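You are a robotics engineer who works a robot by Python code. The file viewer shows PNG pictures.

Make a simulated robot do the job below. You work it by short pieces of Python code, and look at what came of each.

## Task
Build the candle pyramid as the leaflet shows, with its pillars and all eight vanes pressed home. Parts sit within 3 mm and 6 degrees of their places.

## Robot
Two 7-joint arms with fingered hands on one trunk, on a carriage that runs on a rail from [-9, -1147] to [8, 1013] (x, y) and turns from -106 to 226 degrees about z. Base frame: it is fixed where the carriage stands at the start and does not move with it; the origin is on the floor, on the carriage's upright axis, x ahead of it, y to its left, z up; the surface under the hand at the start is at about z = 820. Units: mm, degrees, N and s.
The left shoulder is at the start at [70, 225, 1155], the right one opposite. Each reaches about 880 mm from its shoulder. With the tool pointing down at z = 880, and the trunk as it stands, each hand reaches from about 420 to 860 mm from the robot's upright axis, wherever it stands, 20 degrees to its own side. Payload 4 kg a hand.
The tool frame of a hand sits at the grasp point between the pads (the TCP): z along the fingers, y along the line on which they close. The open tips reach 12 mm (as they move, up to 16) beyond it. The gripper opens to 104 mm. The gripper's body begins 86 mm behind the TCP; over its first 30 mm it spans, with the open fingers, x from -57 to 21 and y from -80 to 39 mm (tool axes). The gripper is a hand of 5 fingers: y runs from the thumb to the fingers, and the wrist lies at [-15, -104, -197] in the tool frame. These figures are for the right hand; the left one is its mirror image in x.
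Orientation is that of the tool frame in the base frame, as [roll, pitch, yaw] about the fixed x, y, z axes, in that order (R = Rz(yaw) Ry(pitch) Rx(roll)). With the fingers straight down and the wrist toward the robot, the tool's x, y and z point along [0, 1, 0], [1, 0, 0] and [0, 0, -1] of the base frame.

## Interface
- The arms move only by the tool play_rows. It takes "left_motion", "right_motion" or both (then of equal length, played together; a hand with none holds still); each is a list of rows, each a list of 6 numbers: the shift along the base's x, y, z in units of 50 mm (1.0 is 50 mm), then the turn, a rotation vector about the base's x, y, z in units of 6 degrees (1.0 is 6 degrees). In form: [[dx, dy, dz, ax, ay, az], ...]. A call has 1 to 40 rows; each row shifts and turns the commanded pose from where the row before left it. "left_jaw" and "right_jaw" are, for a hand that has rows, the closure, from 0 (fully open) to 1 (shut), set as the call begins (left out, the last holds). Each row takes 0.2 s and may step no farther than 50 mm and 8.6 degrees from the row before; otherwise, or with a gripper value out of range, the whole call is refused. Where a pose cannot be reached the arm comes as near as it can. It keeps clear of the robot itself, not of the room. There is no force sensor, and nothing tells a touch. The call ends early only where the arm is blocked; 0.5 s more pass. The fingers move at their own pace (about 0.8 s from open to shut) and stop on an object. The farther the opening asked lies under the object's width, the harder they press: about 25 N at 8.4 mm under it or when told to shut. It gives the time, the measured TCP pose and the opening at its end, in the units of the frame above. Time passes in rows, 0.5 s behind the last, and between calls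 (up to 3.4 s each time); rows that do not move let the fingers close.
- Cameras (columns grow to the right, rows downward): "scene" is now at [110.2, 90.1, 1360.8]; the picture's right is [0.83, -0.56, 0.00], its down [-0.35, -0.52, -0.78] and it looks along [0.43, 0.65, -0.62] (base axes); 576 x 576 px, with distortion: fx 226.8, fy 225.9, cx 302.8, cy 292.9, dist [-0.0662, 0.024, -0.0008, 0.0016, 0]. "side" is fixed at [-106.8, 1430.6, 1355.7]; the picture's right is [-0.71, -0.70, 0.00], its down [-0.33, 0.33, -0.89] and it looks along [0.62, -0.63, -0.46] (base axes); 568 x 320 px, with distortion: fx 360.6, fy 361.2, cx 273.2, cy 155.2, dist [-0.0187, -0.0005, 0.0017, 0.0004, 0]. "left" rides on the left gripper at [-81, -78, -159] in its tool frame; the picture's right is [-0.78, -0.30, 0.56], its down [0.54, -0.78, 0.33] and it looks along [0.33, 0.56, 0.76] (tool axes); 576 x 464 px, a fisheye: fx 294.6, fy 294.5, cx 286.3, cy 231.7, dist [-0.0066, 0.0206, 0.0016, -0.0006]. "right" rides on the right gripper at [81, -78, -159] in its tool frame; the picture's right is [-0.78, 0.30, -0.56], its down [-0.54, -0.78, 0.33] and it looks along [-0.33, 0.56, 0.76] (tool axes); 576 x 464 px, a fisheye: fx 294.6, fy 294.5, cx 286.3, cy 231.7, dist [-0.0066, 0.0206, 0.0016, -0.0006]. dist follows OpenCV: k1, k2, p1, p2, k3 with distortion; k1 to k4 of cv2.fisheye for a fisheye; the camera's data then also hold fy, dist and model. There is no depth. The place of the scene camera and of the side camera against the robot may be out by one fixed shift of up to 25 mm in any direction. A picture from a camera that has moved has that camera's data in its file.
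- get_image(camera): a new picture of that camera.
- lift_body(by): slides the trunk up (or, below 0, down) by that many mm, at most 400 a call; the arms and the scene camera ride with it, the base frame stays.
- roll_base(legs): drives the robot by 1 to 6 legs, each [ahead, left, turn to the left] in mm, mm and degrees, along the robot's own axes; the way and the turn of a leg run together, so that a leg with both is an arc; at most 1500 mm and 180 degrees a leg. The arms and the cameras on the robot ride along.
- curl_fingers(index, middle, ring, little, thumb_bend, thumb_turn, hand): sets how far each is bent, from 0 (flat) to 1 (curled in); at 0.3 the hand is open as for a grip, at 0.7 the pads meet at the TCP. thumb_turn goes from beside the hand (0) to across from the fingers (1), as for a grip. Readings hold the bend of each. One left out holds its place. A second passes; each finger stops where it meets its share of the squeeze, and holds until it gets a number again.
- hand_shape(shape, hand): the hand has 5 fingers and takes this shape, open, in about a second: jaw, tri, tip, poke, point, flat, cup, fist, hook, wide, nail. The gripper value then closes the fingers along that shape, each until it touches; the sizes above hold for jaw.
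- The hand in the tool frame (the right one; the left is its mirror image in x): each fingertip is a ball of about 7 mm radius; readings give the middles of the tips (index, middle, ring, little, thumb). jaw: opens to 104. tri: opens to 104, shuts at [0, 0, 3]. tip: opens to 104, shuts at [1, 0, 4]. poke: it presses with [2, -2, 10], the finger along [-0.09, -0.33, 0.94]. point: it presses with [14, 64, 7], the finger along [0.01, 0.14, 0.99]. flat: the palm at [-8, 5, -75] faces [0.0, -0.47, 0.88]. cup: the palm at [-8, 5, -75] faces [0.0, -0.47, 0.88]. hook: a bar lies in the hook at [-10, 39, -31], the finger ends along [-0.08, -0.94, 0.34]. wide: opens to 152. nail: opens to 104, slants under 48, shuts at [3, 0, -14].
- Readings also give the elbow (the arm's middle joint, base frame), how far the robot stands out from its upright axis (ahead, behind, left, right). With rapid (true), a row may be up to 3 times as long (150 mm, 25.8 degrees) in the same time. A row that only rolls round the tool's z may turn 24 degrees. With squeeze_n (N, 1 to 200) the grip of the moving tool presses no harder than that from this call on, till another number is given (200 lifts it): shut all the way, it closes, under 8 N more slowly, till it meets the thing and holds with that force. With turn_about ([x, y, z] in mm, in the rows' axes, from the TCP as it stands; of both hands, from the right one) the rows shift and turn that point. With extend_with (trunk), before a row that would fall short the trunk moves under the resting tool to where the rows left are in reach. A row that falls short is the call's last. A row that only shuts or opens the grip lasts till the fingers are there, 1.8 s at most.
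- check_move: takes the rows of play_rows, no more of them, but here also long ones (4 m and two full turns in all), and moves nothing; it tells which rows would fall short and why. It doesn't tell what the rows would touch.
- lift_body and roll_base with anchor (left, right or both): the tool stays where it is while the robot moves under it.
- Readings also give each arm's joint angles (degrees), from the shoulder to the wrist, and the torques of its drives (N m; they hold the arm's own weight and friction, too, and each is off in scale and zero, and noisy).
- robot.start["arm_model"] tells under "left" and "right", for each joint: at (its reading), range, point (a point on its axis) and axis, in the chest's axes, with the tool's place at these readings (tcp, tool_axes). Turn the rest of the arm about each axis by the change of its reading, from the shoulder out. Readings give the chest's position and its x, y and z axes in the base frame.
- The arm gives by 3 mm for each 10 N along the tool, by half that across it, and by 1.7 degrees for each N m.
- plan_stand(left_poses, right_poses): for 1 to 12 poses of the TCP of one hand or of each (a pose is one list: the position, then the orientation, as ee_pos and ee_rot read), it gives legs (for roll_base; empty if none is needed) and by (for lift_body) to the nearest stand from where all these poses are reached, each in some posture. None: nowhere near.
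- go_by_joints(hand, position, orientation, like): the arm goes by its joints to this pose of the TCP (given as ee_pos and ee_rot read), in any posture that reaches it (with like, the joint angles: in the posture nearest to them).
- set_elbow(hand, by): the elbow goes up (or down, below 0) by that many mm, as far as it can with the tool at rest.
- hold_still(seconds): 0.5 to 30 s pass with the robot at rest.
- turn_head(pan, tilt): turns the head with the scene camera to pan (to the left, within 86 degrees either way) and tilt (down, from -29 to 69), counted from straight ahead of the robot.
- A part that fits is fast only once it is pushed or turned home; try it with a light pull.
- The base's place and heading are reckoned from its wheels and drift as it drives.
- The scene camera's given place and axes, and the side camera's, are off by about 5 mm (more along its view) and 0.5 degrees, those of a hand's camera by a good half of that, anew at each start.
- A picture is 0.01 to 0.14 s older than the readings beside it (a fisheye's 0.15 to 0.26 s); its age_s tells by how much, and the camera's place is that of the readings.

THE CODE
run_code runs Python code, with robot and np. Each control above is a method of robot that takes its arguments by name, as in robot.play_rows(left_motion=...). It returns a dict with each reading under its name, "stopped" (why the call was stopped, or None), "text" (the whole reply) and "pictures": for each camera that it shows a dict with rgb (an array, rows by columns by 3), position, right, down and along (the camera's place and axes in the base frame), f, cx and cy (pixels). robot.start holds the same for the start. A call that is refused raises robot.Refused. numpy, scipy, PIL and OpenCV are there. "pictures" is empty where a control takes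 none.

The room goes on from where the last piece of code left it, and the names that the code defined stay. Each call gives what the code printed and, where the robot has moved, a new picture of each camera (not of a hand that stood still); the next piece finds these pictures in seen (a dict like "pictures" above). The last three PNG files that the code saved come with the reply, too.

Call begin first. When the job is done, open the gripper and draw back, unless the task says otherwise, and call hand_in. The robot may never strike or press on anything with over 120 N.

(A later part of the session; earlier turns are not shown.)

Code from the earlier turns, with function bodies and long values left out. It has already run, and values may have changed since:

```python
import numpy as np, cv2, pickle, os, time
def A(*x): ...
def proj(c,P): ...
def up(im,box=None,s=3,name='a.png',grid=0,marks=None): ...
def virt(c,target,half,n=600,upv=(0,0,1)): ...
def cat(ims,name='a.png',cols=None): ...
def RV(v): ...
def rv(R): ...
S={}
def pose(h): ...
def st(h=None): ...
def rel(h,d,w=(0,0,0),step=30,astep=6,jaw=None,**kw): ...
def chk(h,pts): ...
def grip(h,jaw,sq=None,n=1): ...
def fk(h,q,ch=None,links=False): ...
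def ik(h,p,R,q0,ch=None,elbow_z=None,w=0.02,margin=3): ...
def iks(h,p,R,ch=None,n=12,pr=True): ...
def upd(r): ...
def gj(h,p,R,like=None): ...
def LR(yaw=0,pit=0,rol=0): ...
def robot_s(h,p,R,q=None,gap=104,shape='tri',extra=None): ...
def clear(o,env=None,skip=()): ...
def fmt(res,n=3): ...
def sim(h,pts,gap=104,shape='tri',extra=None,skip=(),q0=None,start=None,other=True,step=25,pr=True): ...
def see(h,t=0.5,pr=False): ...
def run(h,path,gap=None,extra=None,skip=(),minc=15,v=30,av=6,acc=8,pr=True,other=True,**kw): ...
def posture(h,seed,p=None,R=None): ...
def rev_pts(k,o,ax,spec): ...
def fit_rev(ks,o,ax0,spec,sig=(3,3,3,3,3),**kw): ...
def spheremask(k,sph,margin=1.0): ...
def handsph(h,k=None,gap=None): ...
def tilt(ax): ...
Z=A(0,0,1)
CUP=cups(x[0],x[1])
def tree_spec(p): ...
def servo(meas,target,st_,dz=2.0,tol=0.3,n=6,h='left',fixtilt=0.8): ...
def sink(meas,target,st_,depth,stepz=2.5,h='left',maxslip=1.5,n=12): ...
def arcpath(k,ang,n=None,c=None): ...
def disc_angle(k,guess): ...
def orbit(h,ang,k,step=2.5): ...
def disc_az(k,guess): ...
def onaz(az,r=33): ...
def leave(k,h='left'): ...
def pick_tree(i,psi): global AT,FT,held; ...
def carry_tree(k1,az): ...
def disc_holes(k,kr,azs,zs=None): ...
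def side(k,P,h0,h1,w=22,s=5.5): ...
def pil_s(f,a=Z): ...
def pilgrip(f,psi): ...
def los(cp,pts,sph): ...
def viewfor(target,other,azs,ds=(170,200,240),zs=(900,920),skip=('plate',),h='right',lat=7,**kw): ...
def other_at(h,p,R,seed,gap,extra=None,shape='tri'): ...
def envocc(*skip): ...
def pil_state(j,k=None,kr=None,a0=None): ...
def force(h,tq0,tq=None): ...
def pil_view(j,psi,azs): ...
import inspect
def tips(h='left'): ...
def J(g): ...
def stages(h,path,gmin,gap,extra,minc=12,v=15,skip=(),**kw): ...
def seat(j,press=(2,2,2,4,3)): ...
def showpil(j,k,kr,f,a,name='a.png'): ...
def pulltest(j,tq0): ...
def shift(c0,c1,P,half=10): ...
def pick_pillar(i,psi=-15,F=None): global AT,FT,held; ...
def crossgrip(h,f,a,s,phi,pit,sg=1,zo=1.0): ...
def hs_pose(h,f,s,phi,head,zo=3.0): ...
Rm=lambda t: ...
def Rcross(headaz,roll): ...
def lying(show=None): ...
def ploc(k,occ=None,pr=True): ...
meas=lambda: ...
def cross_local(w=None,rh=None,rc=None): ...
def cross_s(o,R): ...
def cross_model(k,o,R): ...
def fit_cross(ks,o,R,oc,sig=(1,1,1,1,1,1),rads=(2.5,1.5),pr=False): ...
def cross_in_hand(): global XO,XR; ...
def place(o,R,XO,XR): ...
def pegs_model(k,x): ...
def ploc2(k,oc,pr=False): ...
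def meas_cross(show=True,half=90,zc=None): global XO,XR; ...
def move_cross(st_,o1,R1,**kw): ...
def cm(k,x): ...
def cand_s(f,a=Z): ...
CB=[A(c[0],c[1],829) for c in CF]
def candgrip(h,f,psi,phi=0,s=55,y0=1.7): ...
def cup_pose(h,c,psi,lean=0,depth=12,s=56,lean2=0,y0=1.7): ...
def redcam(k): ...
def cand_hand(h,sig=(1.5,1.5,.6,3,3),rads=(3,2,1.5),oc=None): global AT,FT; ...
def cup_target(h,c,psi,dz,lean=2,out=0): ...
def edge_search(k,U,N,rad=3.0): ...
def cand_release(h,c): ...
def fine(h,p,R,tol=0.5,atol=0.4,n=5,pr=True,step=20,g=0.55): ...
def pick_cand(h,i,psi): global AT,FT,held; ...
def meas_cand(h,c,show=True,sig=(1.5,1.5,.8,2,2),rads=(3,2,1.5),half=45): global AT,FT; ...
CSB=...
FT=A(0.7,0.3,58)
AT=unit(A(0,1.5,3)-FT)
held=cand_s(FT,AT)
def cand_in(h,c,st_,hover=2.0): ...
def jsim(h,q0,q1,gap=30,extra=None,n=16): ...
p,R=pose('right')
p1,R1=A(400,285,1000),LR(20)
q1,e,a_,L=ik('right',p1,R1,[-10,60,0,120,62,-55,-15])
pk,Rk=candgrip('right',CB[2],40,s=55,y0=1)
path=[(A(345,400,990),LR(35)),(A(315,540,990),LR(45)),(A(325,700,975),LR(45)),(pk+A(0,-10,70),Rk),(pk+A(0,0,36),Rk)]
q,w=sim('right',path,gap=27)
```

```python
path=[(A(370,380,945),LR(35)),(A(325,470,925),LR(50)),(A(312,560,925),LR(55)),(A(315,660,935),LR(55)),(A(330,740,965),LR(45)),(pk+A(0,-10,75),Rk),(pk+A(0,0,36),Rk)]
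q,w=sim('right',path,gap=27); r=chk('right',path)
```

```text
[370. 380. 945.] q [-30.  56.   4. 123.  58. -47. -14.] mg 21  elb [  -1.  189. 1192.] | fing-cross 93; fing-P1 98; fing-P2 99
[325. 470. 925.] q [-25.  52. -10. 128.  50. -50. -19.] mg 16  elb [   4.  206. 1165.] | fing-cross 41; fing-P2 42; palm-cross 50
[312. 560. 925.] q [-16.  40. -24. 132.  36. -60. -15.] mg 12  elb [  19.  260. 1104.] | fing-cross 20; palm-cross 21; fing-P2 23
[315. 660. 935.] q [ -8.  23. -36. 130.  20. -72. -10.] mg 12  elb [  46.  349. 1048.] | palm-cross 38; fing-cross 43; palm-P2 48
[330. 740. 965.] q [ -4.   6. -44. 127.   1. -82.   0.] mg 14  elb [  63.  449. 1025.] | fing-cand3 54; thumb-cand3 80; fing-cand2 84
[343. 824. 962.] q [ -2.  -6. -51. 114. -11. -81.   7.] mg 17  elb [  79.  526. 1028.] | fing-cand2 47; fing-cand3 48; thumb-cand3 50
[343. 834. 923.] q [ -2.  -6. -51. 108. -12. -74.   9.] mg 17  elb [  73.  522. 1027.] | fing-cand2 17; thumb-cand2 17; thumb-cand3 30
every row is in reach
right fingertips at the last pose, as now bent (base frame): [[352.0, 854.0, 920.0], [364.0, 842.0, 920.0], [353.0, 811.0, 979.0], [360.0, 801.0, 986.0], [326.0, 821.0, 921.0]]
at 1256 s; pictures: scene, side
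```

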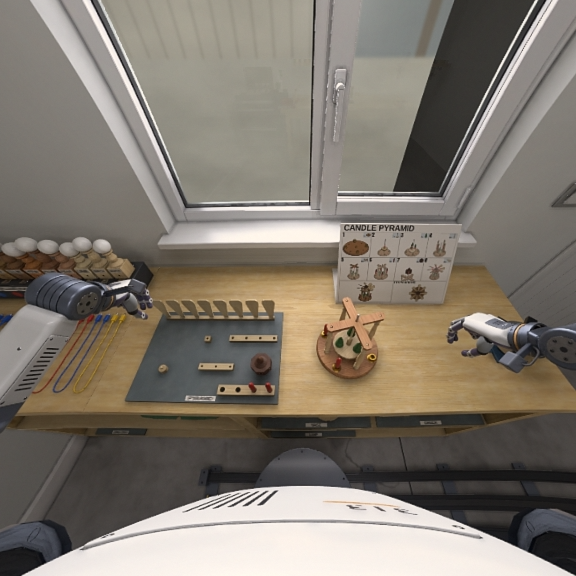

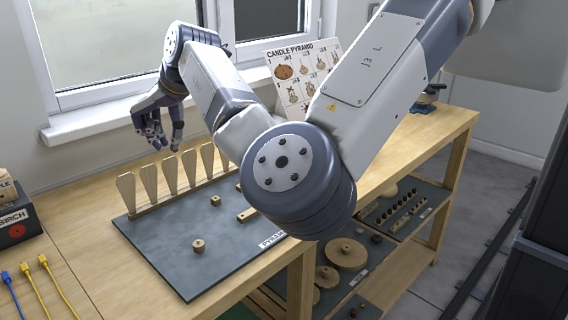

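```python
run('right',[(A(370,380,945),LR(35)),(A(320,450,925),LR(45))],minc=20,pr=False); st('right')
r=upd(robot.set_elbow(hand='right',by=20)); st('right')
for w_ in [(A(305,560,925),LR(50)),(A(312,660,935),LR(50)),(A(330,740,965),LR(45)),(pk+A(0,-10,75),Rk),(pk+A(0,0,36),Rk)]:
    run('right',[w_],minc=14,v=25); print('   real',S['right_joint angles'],S['right_elbow'])
```

```text
right [318.0, 450.4, 925.8] [180.0, -0.2, 135.2] gap 28.8 q [-31.5, 52.6, -4.8, 129.1, 49.5, -47.1, -16.5] elb [-16.0, 205.5, 1177.1]
right [320.1, 451.3, 926.7] [180.0, -0.1, 135.2] gap 28.8 q [-30.4, 57.4, -8.3, 129.0, 48.3, -43.2, -11.7] elb [-2.5, 186.4, 1192.9]
[305. 560. 925.] q [-19.  41. -25. 134.  30. -59.  -8.] mg 10  elb [  10.  257. 1109.] | fing-cross 28; palm-cross 30; fing-P2 32
   real [-18.5, 41.4, -24.8, 133.2, 30.9, -58.1, -7.7] [9.1, 253.8, 1110.6]
[312. 660. 935.] q [-10.  23. -38. 131.  15. -72.  -4.] mg 10  elb [  39.  350. 1049.] | palm-cross 40; fing-cross 44; palm-P2 50
   real [-9.4, 23.5, -37.9, 131.1, 14.9, -71.6, -3.4] [41.9, 349.5, 1049.2]
[330. 740. 965.] q [ -3.   8. -45. 127.   2. -82.   2.] mg 13  elb [  71.  442. 1026.] | fing-cand3 54; thumb-cand3 81; fing-cand2 83
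   real [0.5, 11.5, -49.6, 126.2, 3.1, -80.6, 8.7] [91.7, 422.0, 1031.2]
[343. 824. 962.] q [  4.  -2. -55. 114.  -8. -82.  14.] mg 21  elb [ 109.  503. 1028.] | fing-cand3 46; fing-cand2 47; thumb-cand3 50
   real [6.4, -0.5, -56.8, 114.2, -5.7, -83.0, 17.1] [124.5, 493.8, 1028.2]
[343. 834. 923.] q [  5.  -0. -58. 108.  -7. -76.  19.] mg 23  elb [ 116.  492. 1026.] | fing-cand2 17; thumb-cand2 18; thumb-cand3 30
   real [4.9, -0.2, -57.9, 107.7, -8.1, -75.4, 18.9] [114.7, 491.1, 1028.9]
at 1267 s; pictures: scene, right, side
```

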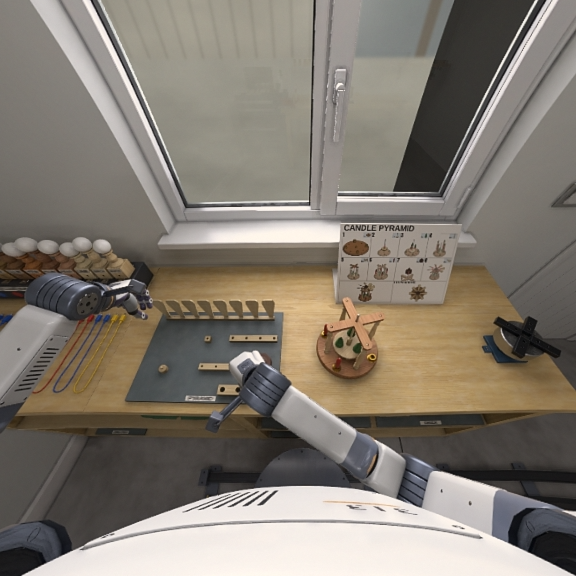

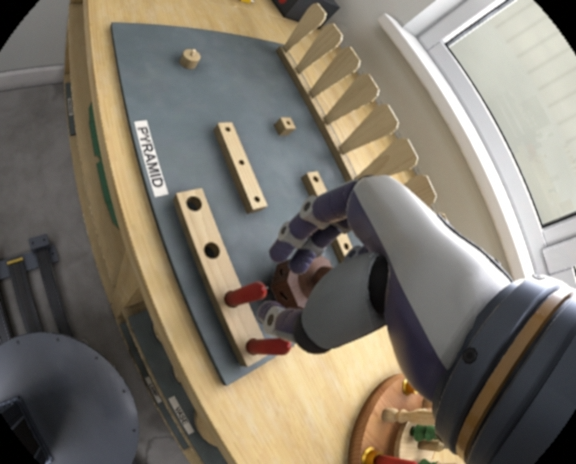

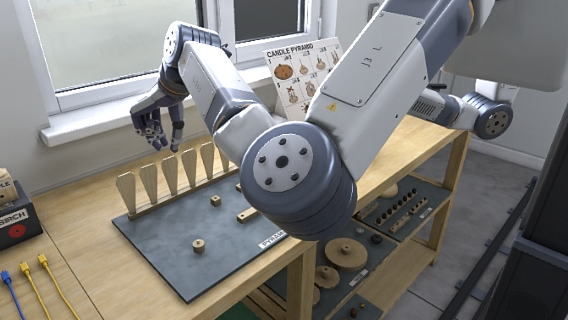

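```python
def own_fit(h,k,f,a,oc=None,sig=(1.5,1.5,.3,2,2),rads=(3,2,1.5),top=0):
    hs=handsph(h,k); th=robot_s(h,k['p'],k['R'],None,S[h+'_finger_gap'],'tri')['thumb']+A(0,0,0,2.5)
    sm=spheremask(k,np.vstack([hs-A(0,0,0,1),th]+([oc] if oc is not None else [])),.3)
    return fit_rev([redcam(k)],f,a,CSB['own'],sig=sig,rads=rads,masks=[lambda U,P:sm(U,P)&(P[:,2]>top)],pr=False)
def cand_hand(h,sig=(1.5,1.5,.3,2,2)):
    global FT,AT
    k=see(h); f,a=own_fit(h,k,k['p']+k['R']@FT,k['R']@AT,sig=sig)
    FT=k['R'].T@(f-k['p']); AT=k['R'].T@a
    print('FT',FT,'grip pt',FT+53.5*AT,'axis',AT[:2]*57.3,S[h+'_finger_gap'],tips(h))
    v=virt(k,f+a*35,40,450); return up(v,None,1,None,marks=proj(v,rev_pts(k,f,a,CSB['own'])[0]))
exec(inspect.getsource(pick_cand).replace("FT=k0['R'].T@(f-k0['p'])","FT=k0['R'].T@(f+A(0,0,1.6)-k0['p'])"))
pick_cand('right',2,40)
c=3; psi=85
p,R=pose('right')
legs=[[(p+A(0,0,62),None),(A(330,740,970),LR(45))],[(A(312,660,935),LR(50)),(A(305,560,925),LR(50)),(A(325,455,925),LR(48))],[(A(400,390,930),LR(50)),(A(520,385,930),LR(70)),cup_target('right',c,psi,14,2,55)],[cup_target('right',c,psi,8,2,16)]]
q,w=sim('right',[pp for l in legs for pp in l]+[cup_target('right',c,psi,4,2.5,0),cup_target('right',c,psi,-13,2.5,0)],gap=8,extra=held)
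```

```text
fine right 2 at [343.88 833.36 920.83] err [-0.75  0.49 -0.83] [0.21 0.36 0.21]
fit [343.64 834.34 829.    -0.2    0.18] sd [0.39 0.28 0.1  0.51 0.39] n 52 med 0.31
fine right 6 at [342.51 834.32 887.17] err [ 0.17 -0.45 -0.17] [-0.13  0.3  -0.1 ]
7.8 [  8.4  10.1   4.1  -9.   10.6   4.    0.9 -11.2   2.6]
9.2 [  8.2  10.2   3.7  -9.   10.6   4.    1.  -10.7   1.5]
FT [-1.98 -0.34 56.5 ] grip pt [-0.92  0.76  3.02] axis [1.14 1.18] 9.2 [  8.2  10.2   3.7  -9.   10.6   4.    1.  -10.7   1.5]
FT [-1.42 -1.19 56.51] grip pt [-0.39  0.24  3.04] axis [1.11 1.53] 5.9 [  9.6  10.2   4.1  -8.5  11.6   4.1  -0.6 -12.2   3.3]
[344. 833. 971.] q [  7.  -2. -58. 113.  -7. -83.  18.] mg 21  elb [ 128.  501. 1031.] | held-cand3 29; thumb-cand3 34; held-hub 40
[330. 740. 970.] q [  4.  13. -52. 127.   5. -82.  12.] mg 17  elb [ 110.  410. 1033.] | held-cand3 7; fing-cand3 54; thumb-cand3 56
[312. 660. 935.] q [ -2.  31. -46. 131.  15. -69.   7.] mg 13  elb [  77.  313. 1066.] | held-table 56; held-cand3 61; fing-cand3 68
[305. 560. 925.] q [-10.  50. -37. 133.  27. -53.   5.] mg 11  elb [  52.  219. 1141.] | palm-cross 34; fing-cross 35; fing-P2 42
[325. 455. 925.] q [-16.  71. -29. 128.  44. -33.   1.] mg 11  elb [  60.  155. 1245.] | fing-cross 27; palm-cross 29; fing-P2 29
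[400. 390. 930.] q [  1.  74. -34. 113.  77. -33. -28.] mg 20  elb [  94.  150. 1259.] | held-table 48; fing-cross 53; fing-P2 56
[520. 385. 930.] q [ 28.  53. -38.  83.  91. -63. -64.] mg 36  elb [ 191.  211. 1182.] | fing-cross 32; fing-P1 34; palm-cross 40
[598. 467. 927.] q [ 46.  32. -45.  55.  90. -76. -80.] mg 39  elb [ 300.  307. 1172.] | fing-cross 32; palm-cross 36; fing-P1 38
[565. 488. 921.] q [ 41.  35. -45.  67.  90. -73. -74.] mg 40  elb [ 273.  290. 1159.] | held-cups 9; fing-P0 22; held-plate 23
[551. 496. 917.] q [ 39.  36. -45.  70.  89. -72. -72.] mg 43  elb [ 265.  286. 1154.] | held-cups 0; fing-P0 12; fing-cross 16
[551. 496. 900.] q [ 38.  35. -46.  67.  89. -71. -74.] mg 44  elb [ 265.  292. 1149.] | held-cups -17; held-plate 2; fing-P0 12
at 1289 s; pictures: scene, right, side, a.png
```

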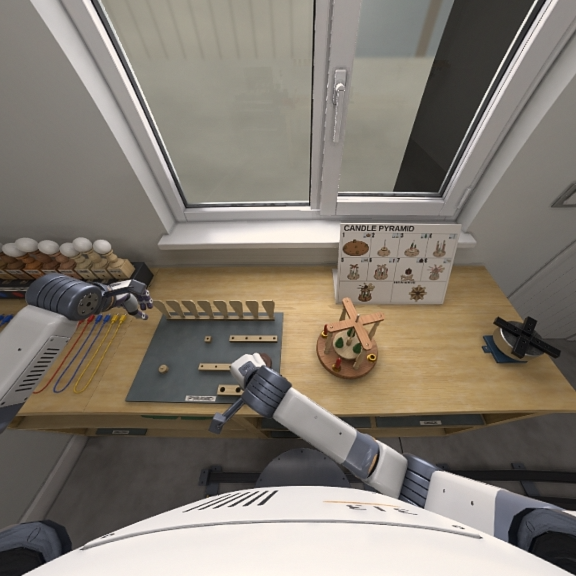

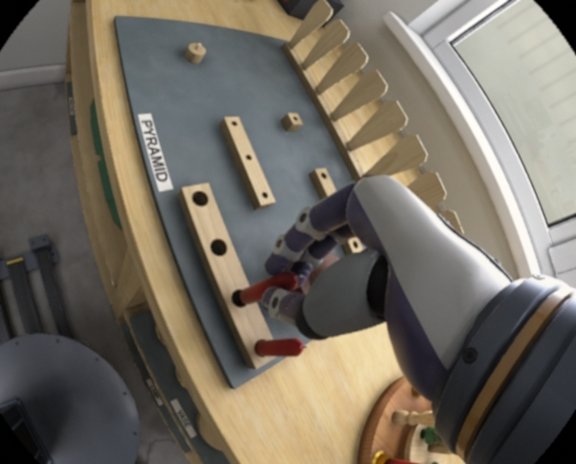

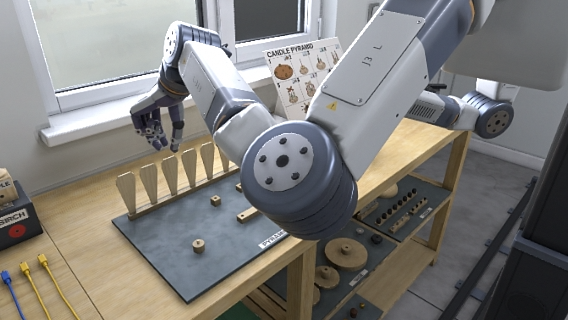

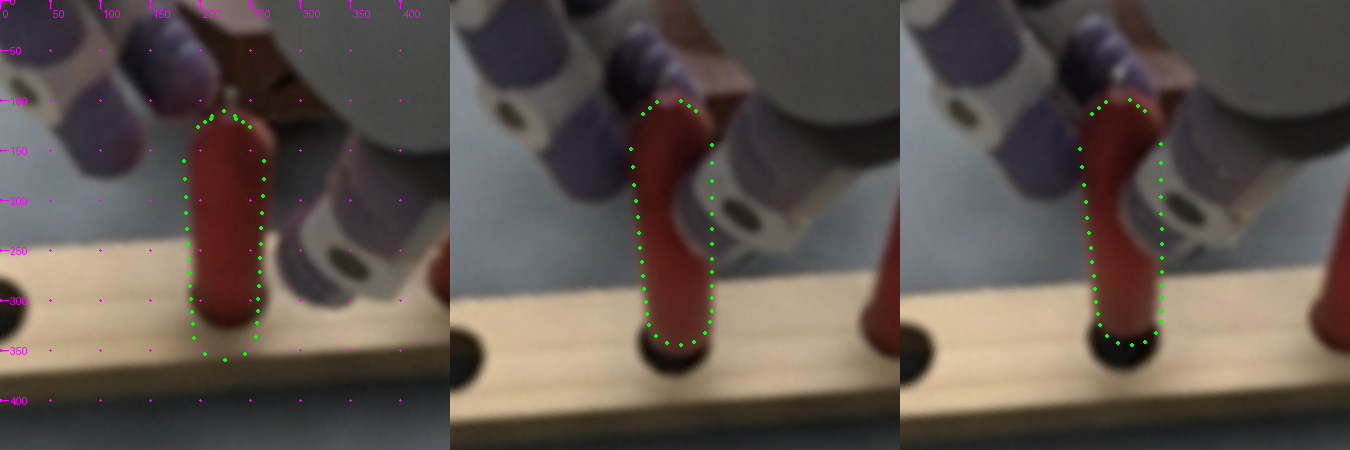

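```python
legs[0]=[(p+A(-5,0,72),None),(A(322,790,980),LR(42)),(A(322,730,972),LR(45))]
stages('right',legs,3,8,held,minc=8,v=18)
def meas_own(h,c,show=True,sig=(1.5,1.5,.15,1.5,1.5),rads=(3,2,1.5),half=45):
    global FT,AT
    k=see(h); hs=handsph(h,k); f=k['p']+k['R']@FT; a=k['R']@AT
    oc=np.vstack([hs,envocc('cups'),cand_s(f,a)]); k=ploc2(k,oc); f=k['p']+k['R']@FT
    f,a=own_fit(h,k,f,a,envocc('cups'),sig=sig,rads=rads,top=CUP[c][2]+0.5)
    FT=k['R'].T@(f-k['p']); AT=k['R'].T@a
    print('foot-cup',f-CUP[c],'tilt',tilt(a),'FT',FT,'tcp',k['p'],S[h+'_finger_gap'])
    if show:
        v=virt(k,CUP[c]+A(0,0,22),half,750); cat([up(v,None,1,None,marks=proj(v,np.vstack([rev_pts(k,f,a,CSB['own'])[0],rev_pts(k,CUP[c],Z,[('c',0,6.8,10),('c',0,10,12)])[0]]))),v['rgb']])
    return k,None,f,a
st_=meas_own('right',c)
```

```text
[320.0, 730.6, 973.0] 7.9 [  9.4   9.5   3.3  -8.5  11.6   4.1  -0.1 -10.6   2.8]
[324.9, 455.1, 924.7] 7.8 [  7.9   9.9   3.8  -8.5  11.6   4.1  -0.1 -10.6   2.8]
[599.6, 468.4, 928.1] 7.7 [  8.4  10.6   2.7  -8.5  11.6   4.1  -0.1 -10.6   2.8]
[565.4, 486.7, 919.8] 7.7 [  8.4  10.6   2.7  -8.5  11.6   4.1  -0.1 -10.6   2.8]
foot-cup [13.03 -8.26  7.43] tilt [ 2.64 -1.05] FT [-2.02 -0.12 56.52] tcp [563.32 487.15 920.14] 7.7
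at 1305 s; pictures: scene, right, side, a.png
```

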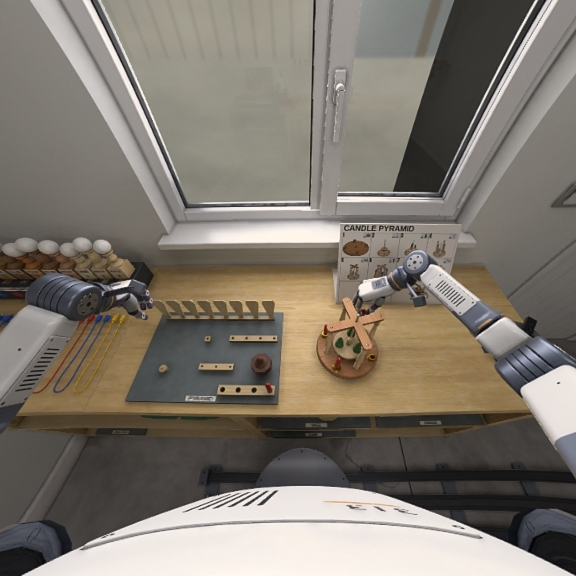

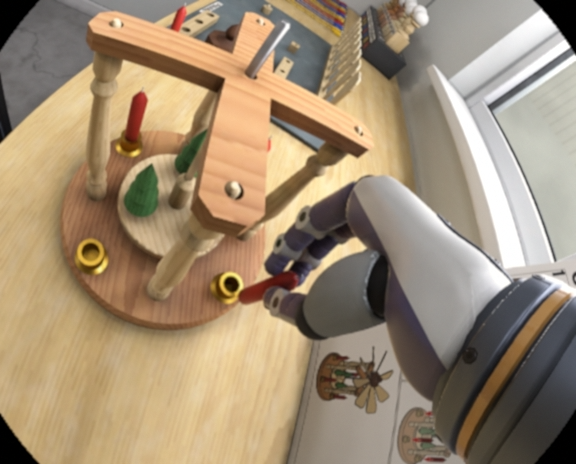

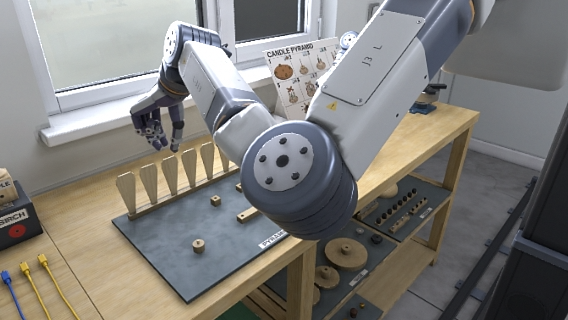

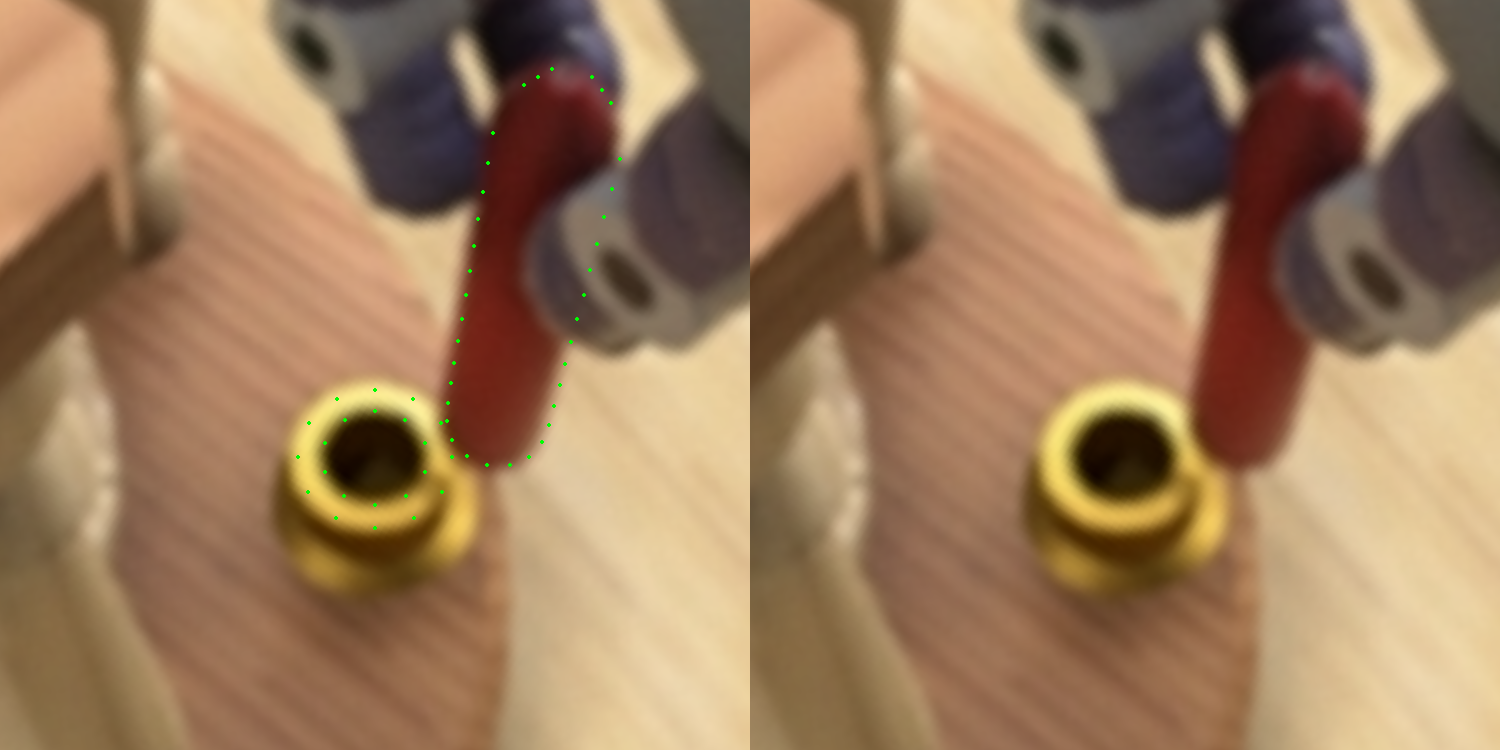

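```python
exec(inspect.getsource(cand_in).replace('meas_cand(h,c,False,sig=(1,1,.5,1.5,1.5))','meas_own(h,c,False)').replace('meas_cand(h,c,False)','meas_own(h,c,False)').replace('meas_cand(h,c,sig=(1,1,.5,1.5,1.5))','meas_own(h,c)').replace('def cand_in','def cand_in1'))
p,R=cup_target('right',c,psi,4.5,2.5,0); k=st_[0]
print(fmt(clear(robot_s('right',p,R,None,8,'tri'))))
rel('right',p-k['p'],rv(R@k['R'].T),step=5,astep=1)
st_=meas_own('right',c,False)
st_=cand_in1('right',c,st_)
```

```text
fing-P0 13; fing-cross 16; thumb-cross 20
foot-cup [-0.49  0.56  4.55] tilt [ 2.56 -1.06] FT [-1.87 -0.29 56.52] tcp [549.55 495.92 917.26] 7.7
foot-cup [-0.26 -0.43  2.35] tilt [ 2.26 -0.28] FT [-2.25 -1.03 56.47] tcp [549.53 495.76 915.07] 8.5
foot-cup [-0.28 -0.81  2.43] tilt [2.36 0.26] FT [-2.24 -1.37 56.46] tcp [549.55 495.72 915.16] 8.5
foot-cup [-0.44 -0.82  1.36] tilt [2.25 0.18] FT [-1.96 -1.42 56.47] tcp [549.67 495.7  914.08] 8.6
foot-cup [ 0.84 -0.25  2.38] tilt [2.05 1.56] FT [-2.37 -1.86 56.43] tcp [550.55 496.76 915.1 ] 8.4
foot-cup [1.21 0.14 0.77] tilt [2.05 0.73] FT [-2.79 -1.61 56.43] tcp [550.43 496.93 913.5 ] 9.2
    F [ 0.04  0.06 -2.5 ]
foot-cup [1.58 0.62 0.44] tilt [1.56 0.69] FT [-3.24 -1.52 56.42] tcp [550.28 497.28 913.17] 9.1
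    F [ 0.48  0.12 -5.42]
foot-cup [1.57 0.66 0.56] tilt [1.39 0.71] FT [-3.35 -1.51 56.42] tcp [550.15 497.32 913.29] 9.1
at 1314 s; pictures: scene, right, side, a.png
```

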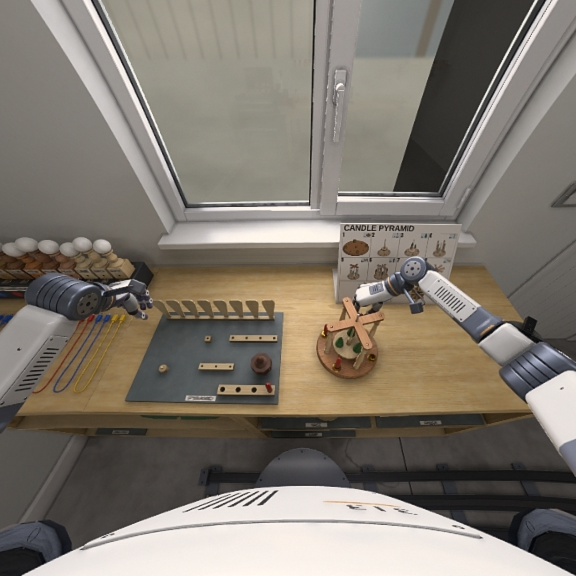

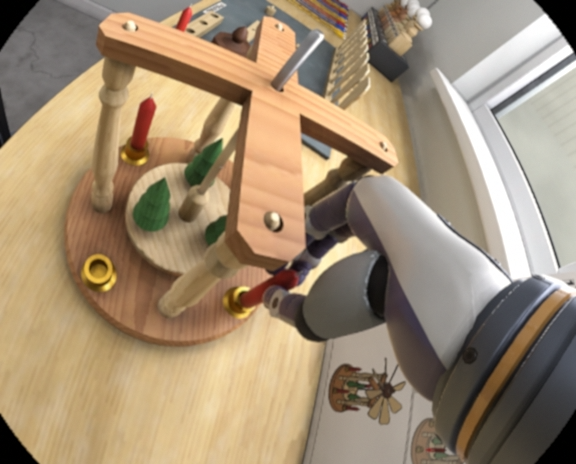

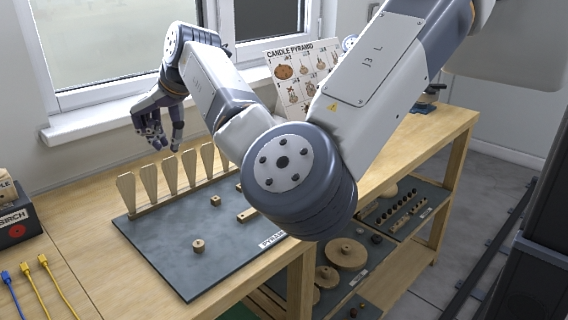

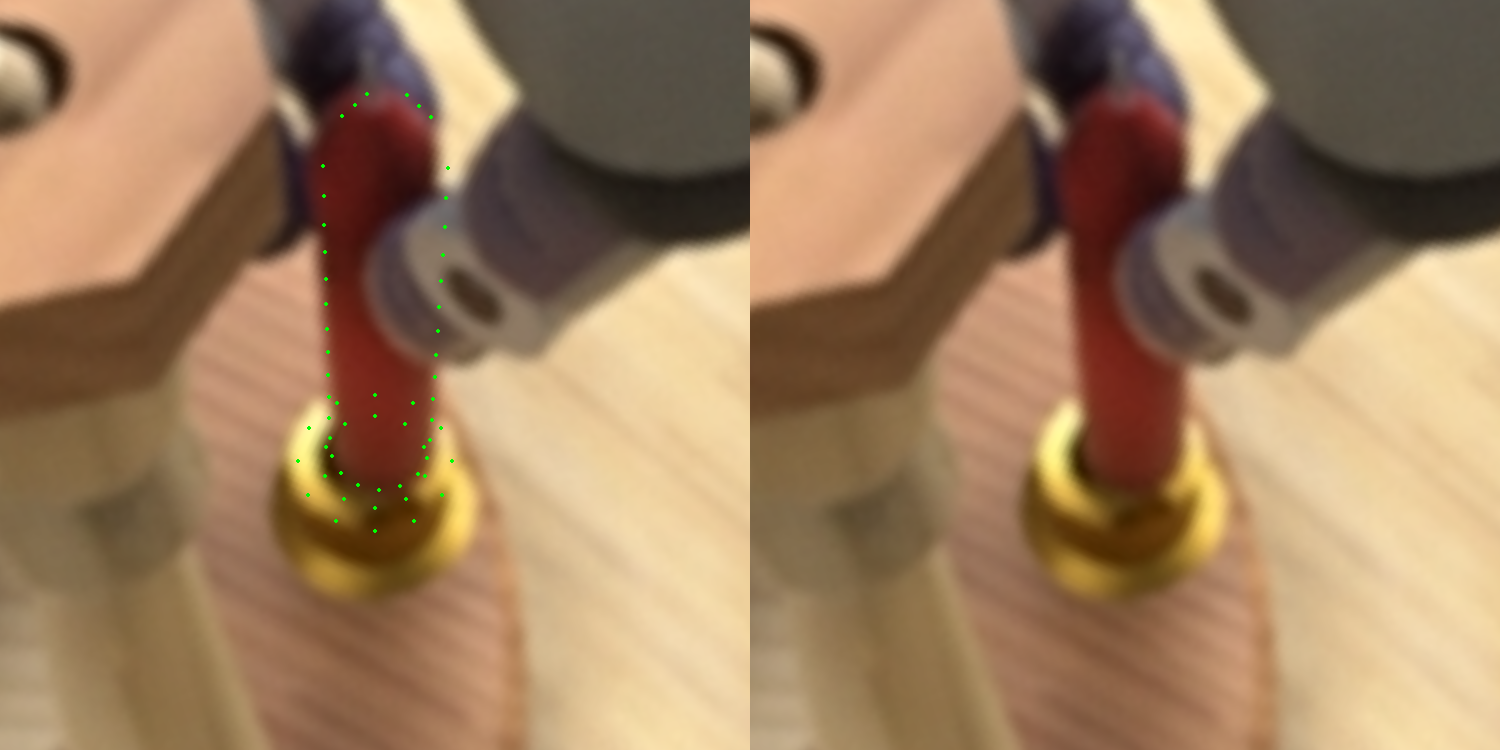

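```python
rel('right',A(0,0,5.2),step=2); st_=meas_own('right',c,False)
rel('right',A(-1.5,0.2,0),step=2); st_=meas_own('right',c,half=25)
```

```text
foot-cup [0.68 0.02 2.03] tilt [1.91 0.59] FT [-2.76 -1.2  56.46] tcp [549.98 496.33 914.76] 9.2
foot-cup [-0.33  0.99  2.99] tilt [1.94 0.55] FT [-2.65 -1.45 56.46] tcp [549.12 497.58 915.73] 9.2
at 1316 s; pictures: scene, side, a.png
```

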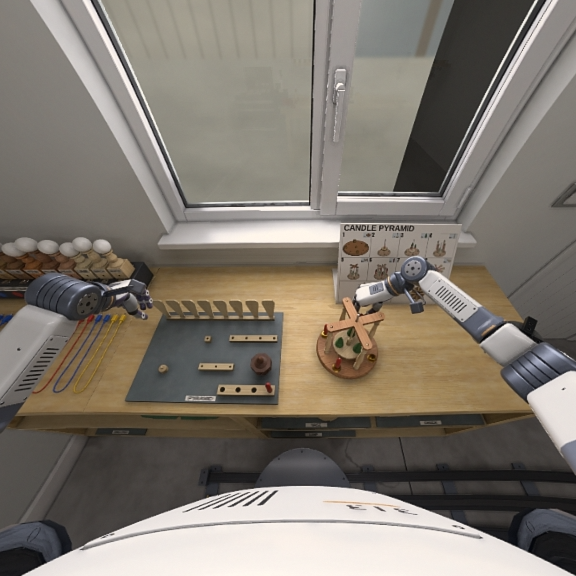

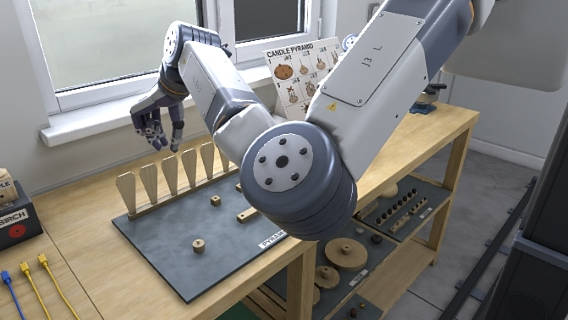

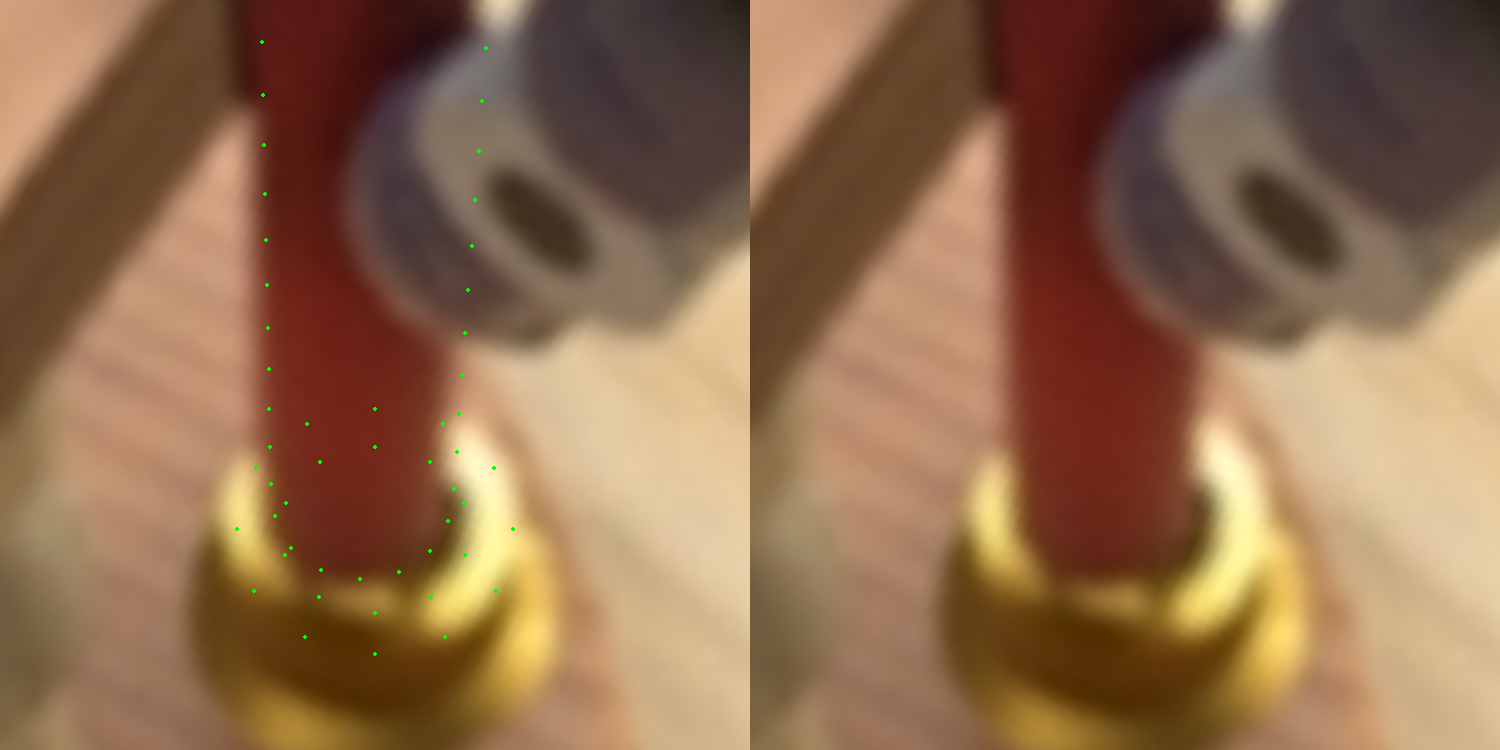

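```python
tq0=A(S['right_joint torques'])
rel('right',A(0.4,-0.75,-1.2),step=1.5); st_=meas_own('right',c,False)
rel('right',A(0,0,-3.0),step=1.2); st_=meas_own('right',c,half=25); print(force('right',tq0))
```

```text
foot-cup [-0.92 -0.35  2.22] tilt [ 2.33 -0.01] FT [-2.09 -1.6  56.48] tcp [549.07 496.35 914.96] 7.7
foot-cup [-0.64  0.05  0.7 ] tilt [1.5  0.33] FT [-2.61 -1.98 56.44] tcp [548.74 497.1  913.44] 8.4
[-0.49 -0.25 -3.2 ]
at 1319 s; pictures: scene, side, a.png
```

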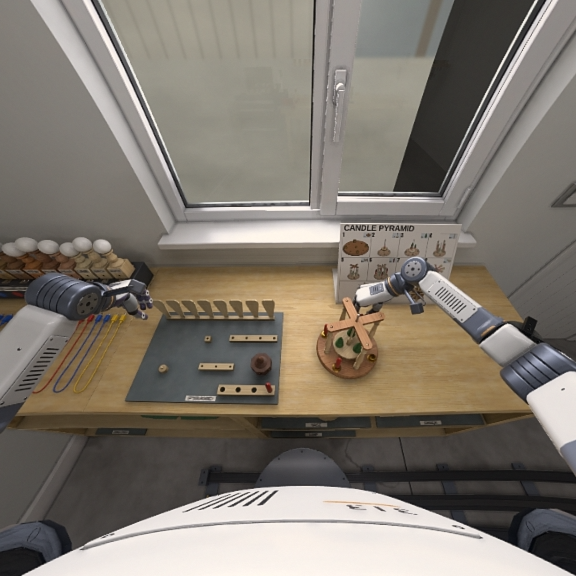

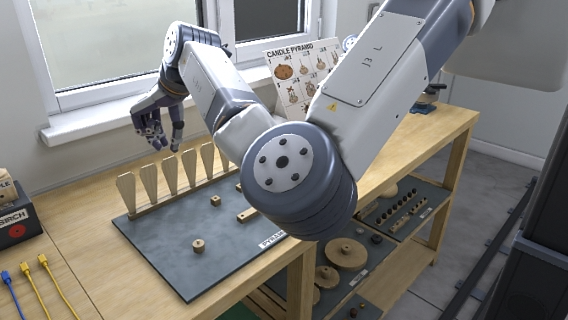

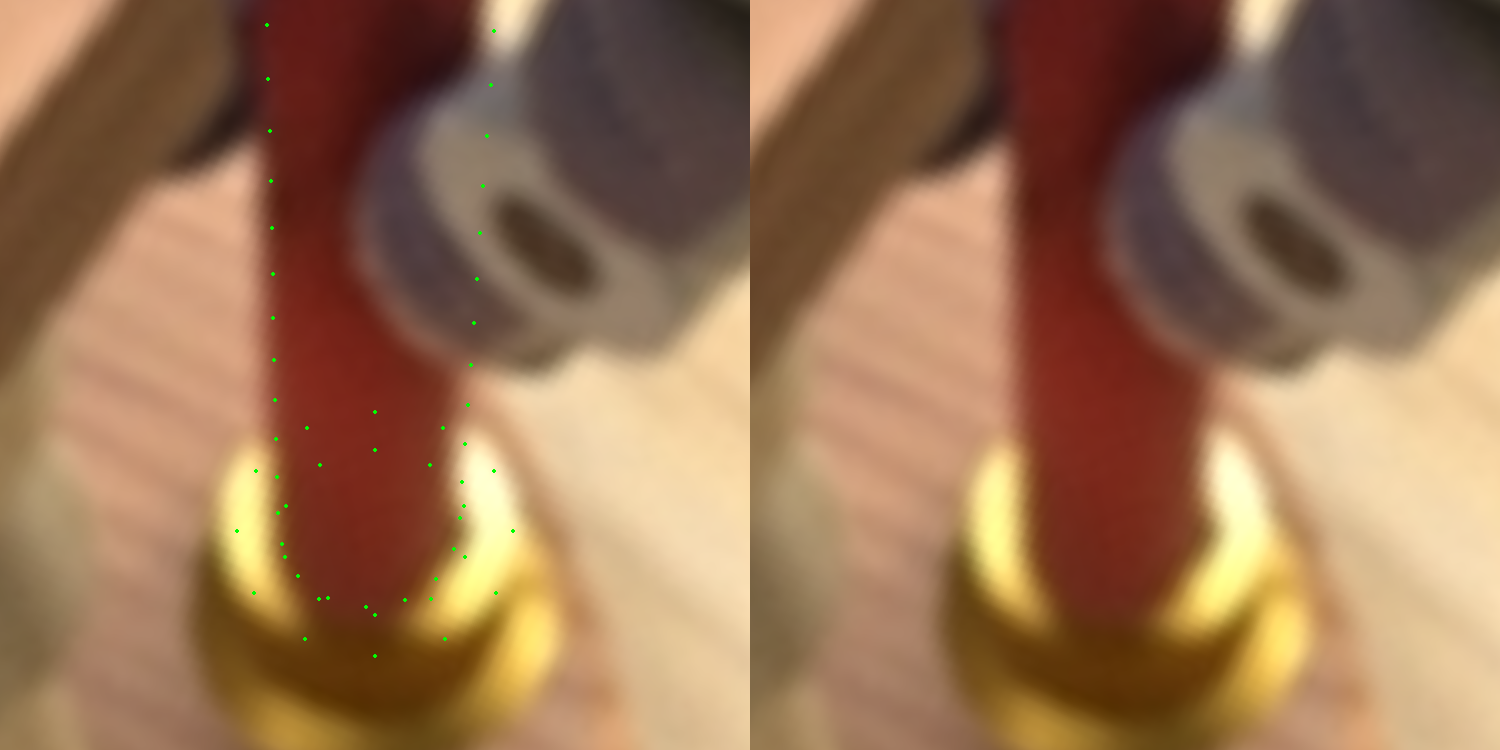

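```python
rel('right',A(0.3,0,2.5),step=1.5); st_=meas_own('right',c,False); print(force('right',tq0))
rel('right',A(0.4,-0.1,-0.5),step=1.5); st_=meas_own('right',c,False)
rel('right',A(0,0,-3.0),step=1.0); st_=meas_own('right',c,half=25); print(force('right',tq0))
```

```text
foot-cup [-0.74 -0.63  1.24] tilt [2.07 0.26] FT [-2.32 -1.23 56.49] tcp [548.95 495.73 913.98] 7.8
[-0.08 -0.11 -1.05]
foot-cup [-0.7  -0.21  0.88] tilt [2.33 0.62] FT [-2.49 -1.06 56.49] tcp [548.78 495.99 913.62] 7.9
foot-cup [ 0.05  0.16 -1.09] tilt [2.04 1.21] FT [-3.   -1.17 56.46] tcp [549.01 496.51 911.66] 9.2
[-0.3  -0.26 -3.31]
at 1323 s; pictures: scene, side, a.png
```

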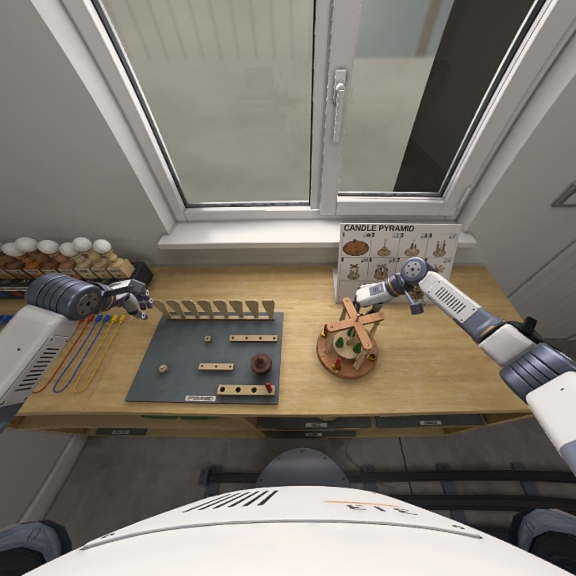

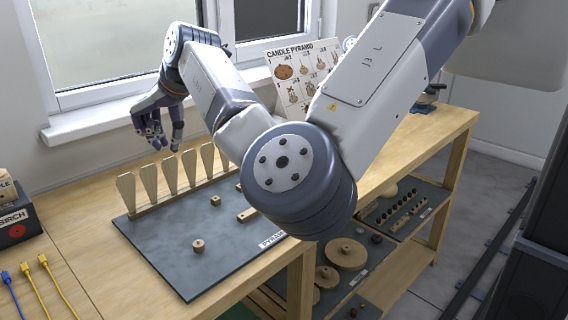

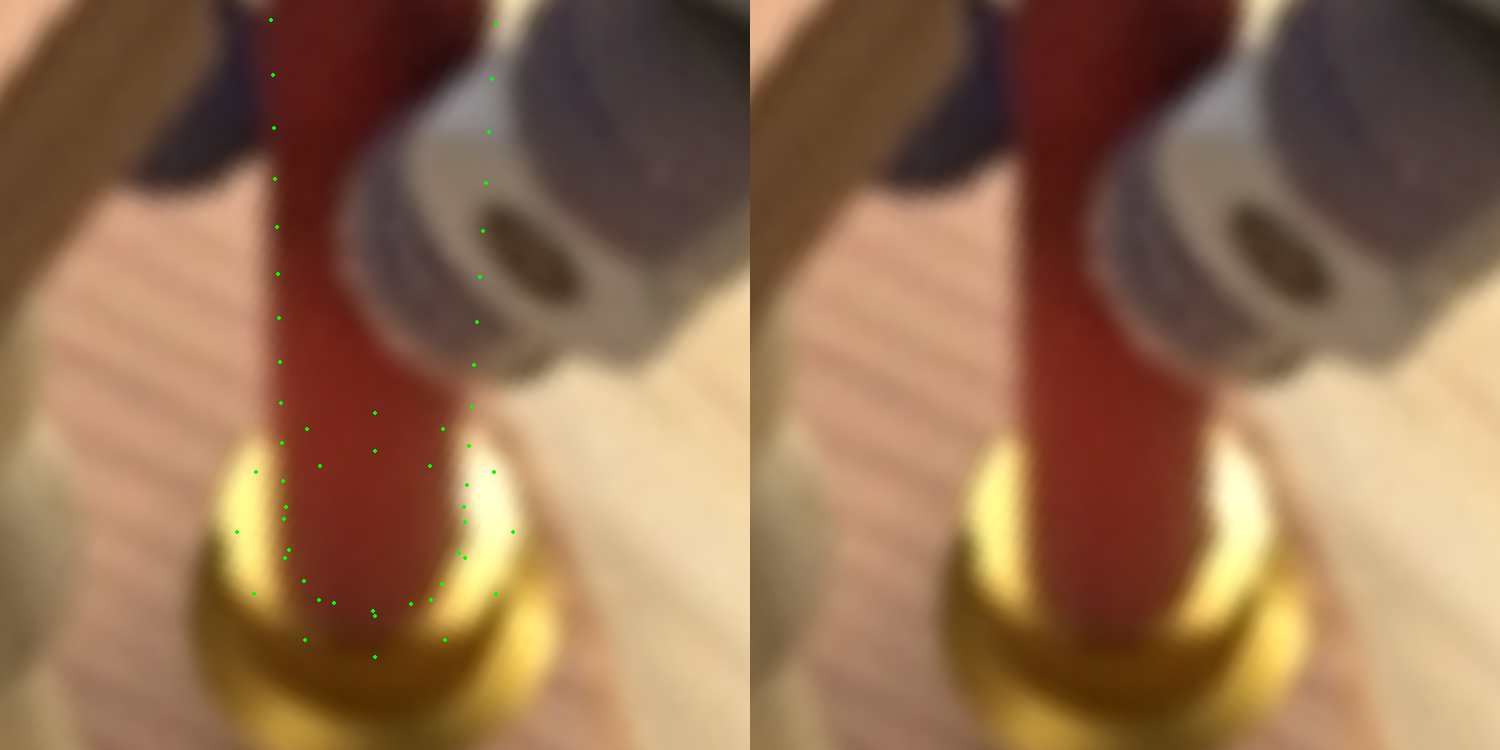

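```python
rel('right',A(0,0,2.5),step=1.5); st_=meas_own('right',c,half=45); print(force('right',tq0))
k=st_[0]; OR=robot_s('right',k['p'],k['R'],S['right_joint angles'],8,'tri')
vw=viewfor(CUP[3]+A(0,0,2),OR,list(range(30,80,4))+list(range(95,235,4)),h='left',n=8,minc=25,skip=('plate','cups'),rolls=range(-105,106,15),uvs=[(110,230),(170,130),(150,340),(80,170),(230,100)],ds=(230,290),zs=(910,950),lat=8)
```

```text
foot-cup [ 1.15  1.91 -0.02] tilt [3.83 1.09] FT [-2.98  0.42 56.53] tcp [550.01 496.65 912.72] 6.8
[-0.17 -0.2   0.25]
84 candidates
0 29 cam [427. 761. 950.] (463, 230) 30 tcp [587. 661. 947.] q [ 36.  24. -74.  66.  26.  35.  15.] elb [ 265. 1042. 1110.] cam-hub 39; wrist-hub 39
1 29 cam [453. 706. 950.] (493, 170) 60 tcp [623. 625. 968.] q [ 28.  14. -54.  68.  -0.  20.   7.] elb [ 243.  992. 1078.] fing-cross 50; wrist-vane7 56
2 28 cam [467. 712. 950.] (493, 170) 60 tcp [631. 620. 968.] q [ 35.  15. -62.  63.   7.  24.   6.] elb [ 271.  996. 1097.] wrist-vane7 43; fing-cross 52
3 28 cam [427. 761. 950.] (493, 170) 45 tcp [603. 693. 944.] q [ 24.  23. -54.  73.  13.  22.  10.] elb [ 215. 1040. 1079.] fing-vane7 37; cam-cand3 38
4 28 cam [427. 761. 950.] (463, 230) 45 tcp [579. 651. 972.] q [ 35.  25. -71.  70.  16.  34.   9.] elb [ 262. 1048. 1110.] cam-hub 33; cam-cand3 37
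5 27 cam [427. 761. 950.] (493, 170) 60 tcp [596. 681. 977.] q [ 23.  23. -52.  77.   2.  24.   6.] elb [ 210. 1040. 1076.] cam-cand3 35; cam-hub 36
6 27 cam [446. 768. 950.] (493, 170) 45 tcp [617. 688. 944.] q [ 33.  24. -65.  67.  21.  27.  10.] elb [ 252. 1044. 1102.] palm-vane7 32; thumb-vane7 33
7 27 cam [453. 706. 950.] (463, 230) 30 tcp [613. 607. 938.] q [ 40.  14. -76.  56.  27.  32.  15.] elb [ 292.  989. 1113.] wrist-vane7 34; fing-cross 46
at 1324 s; pictures: scene, side, a.png
```

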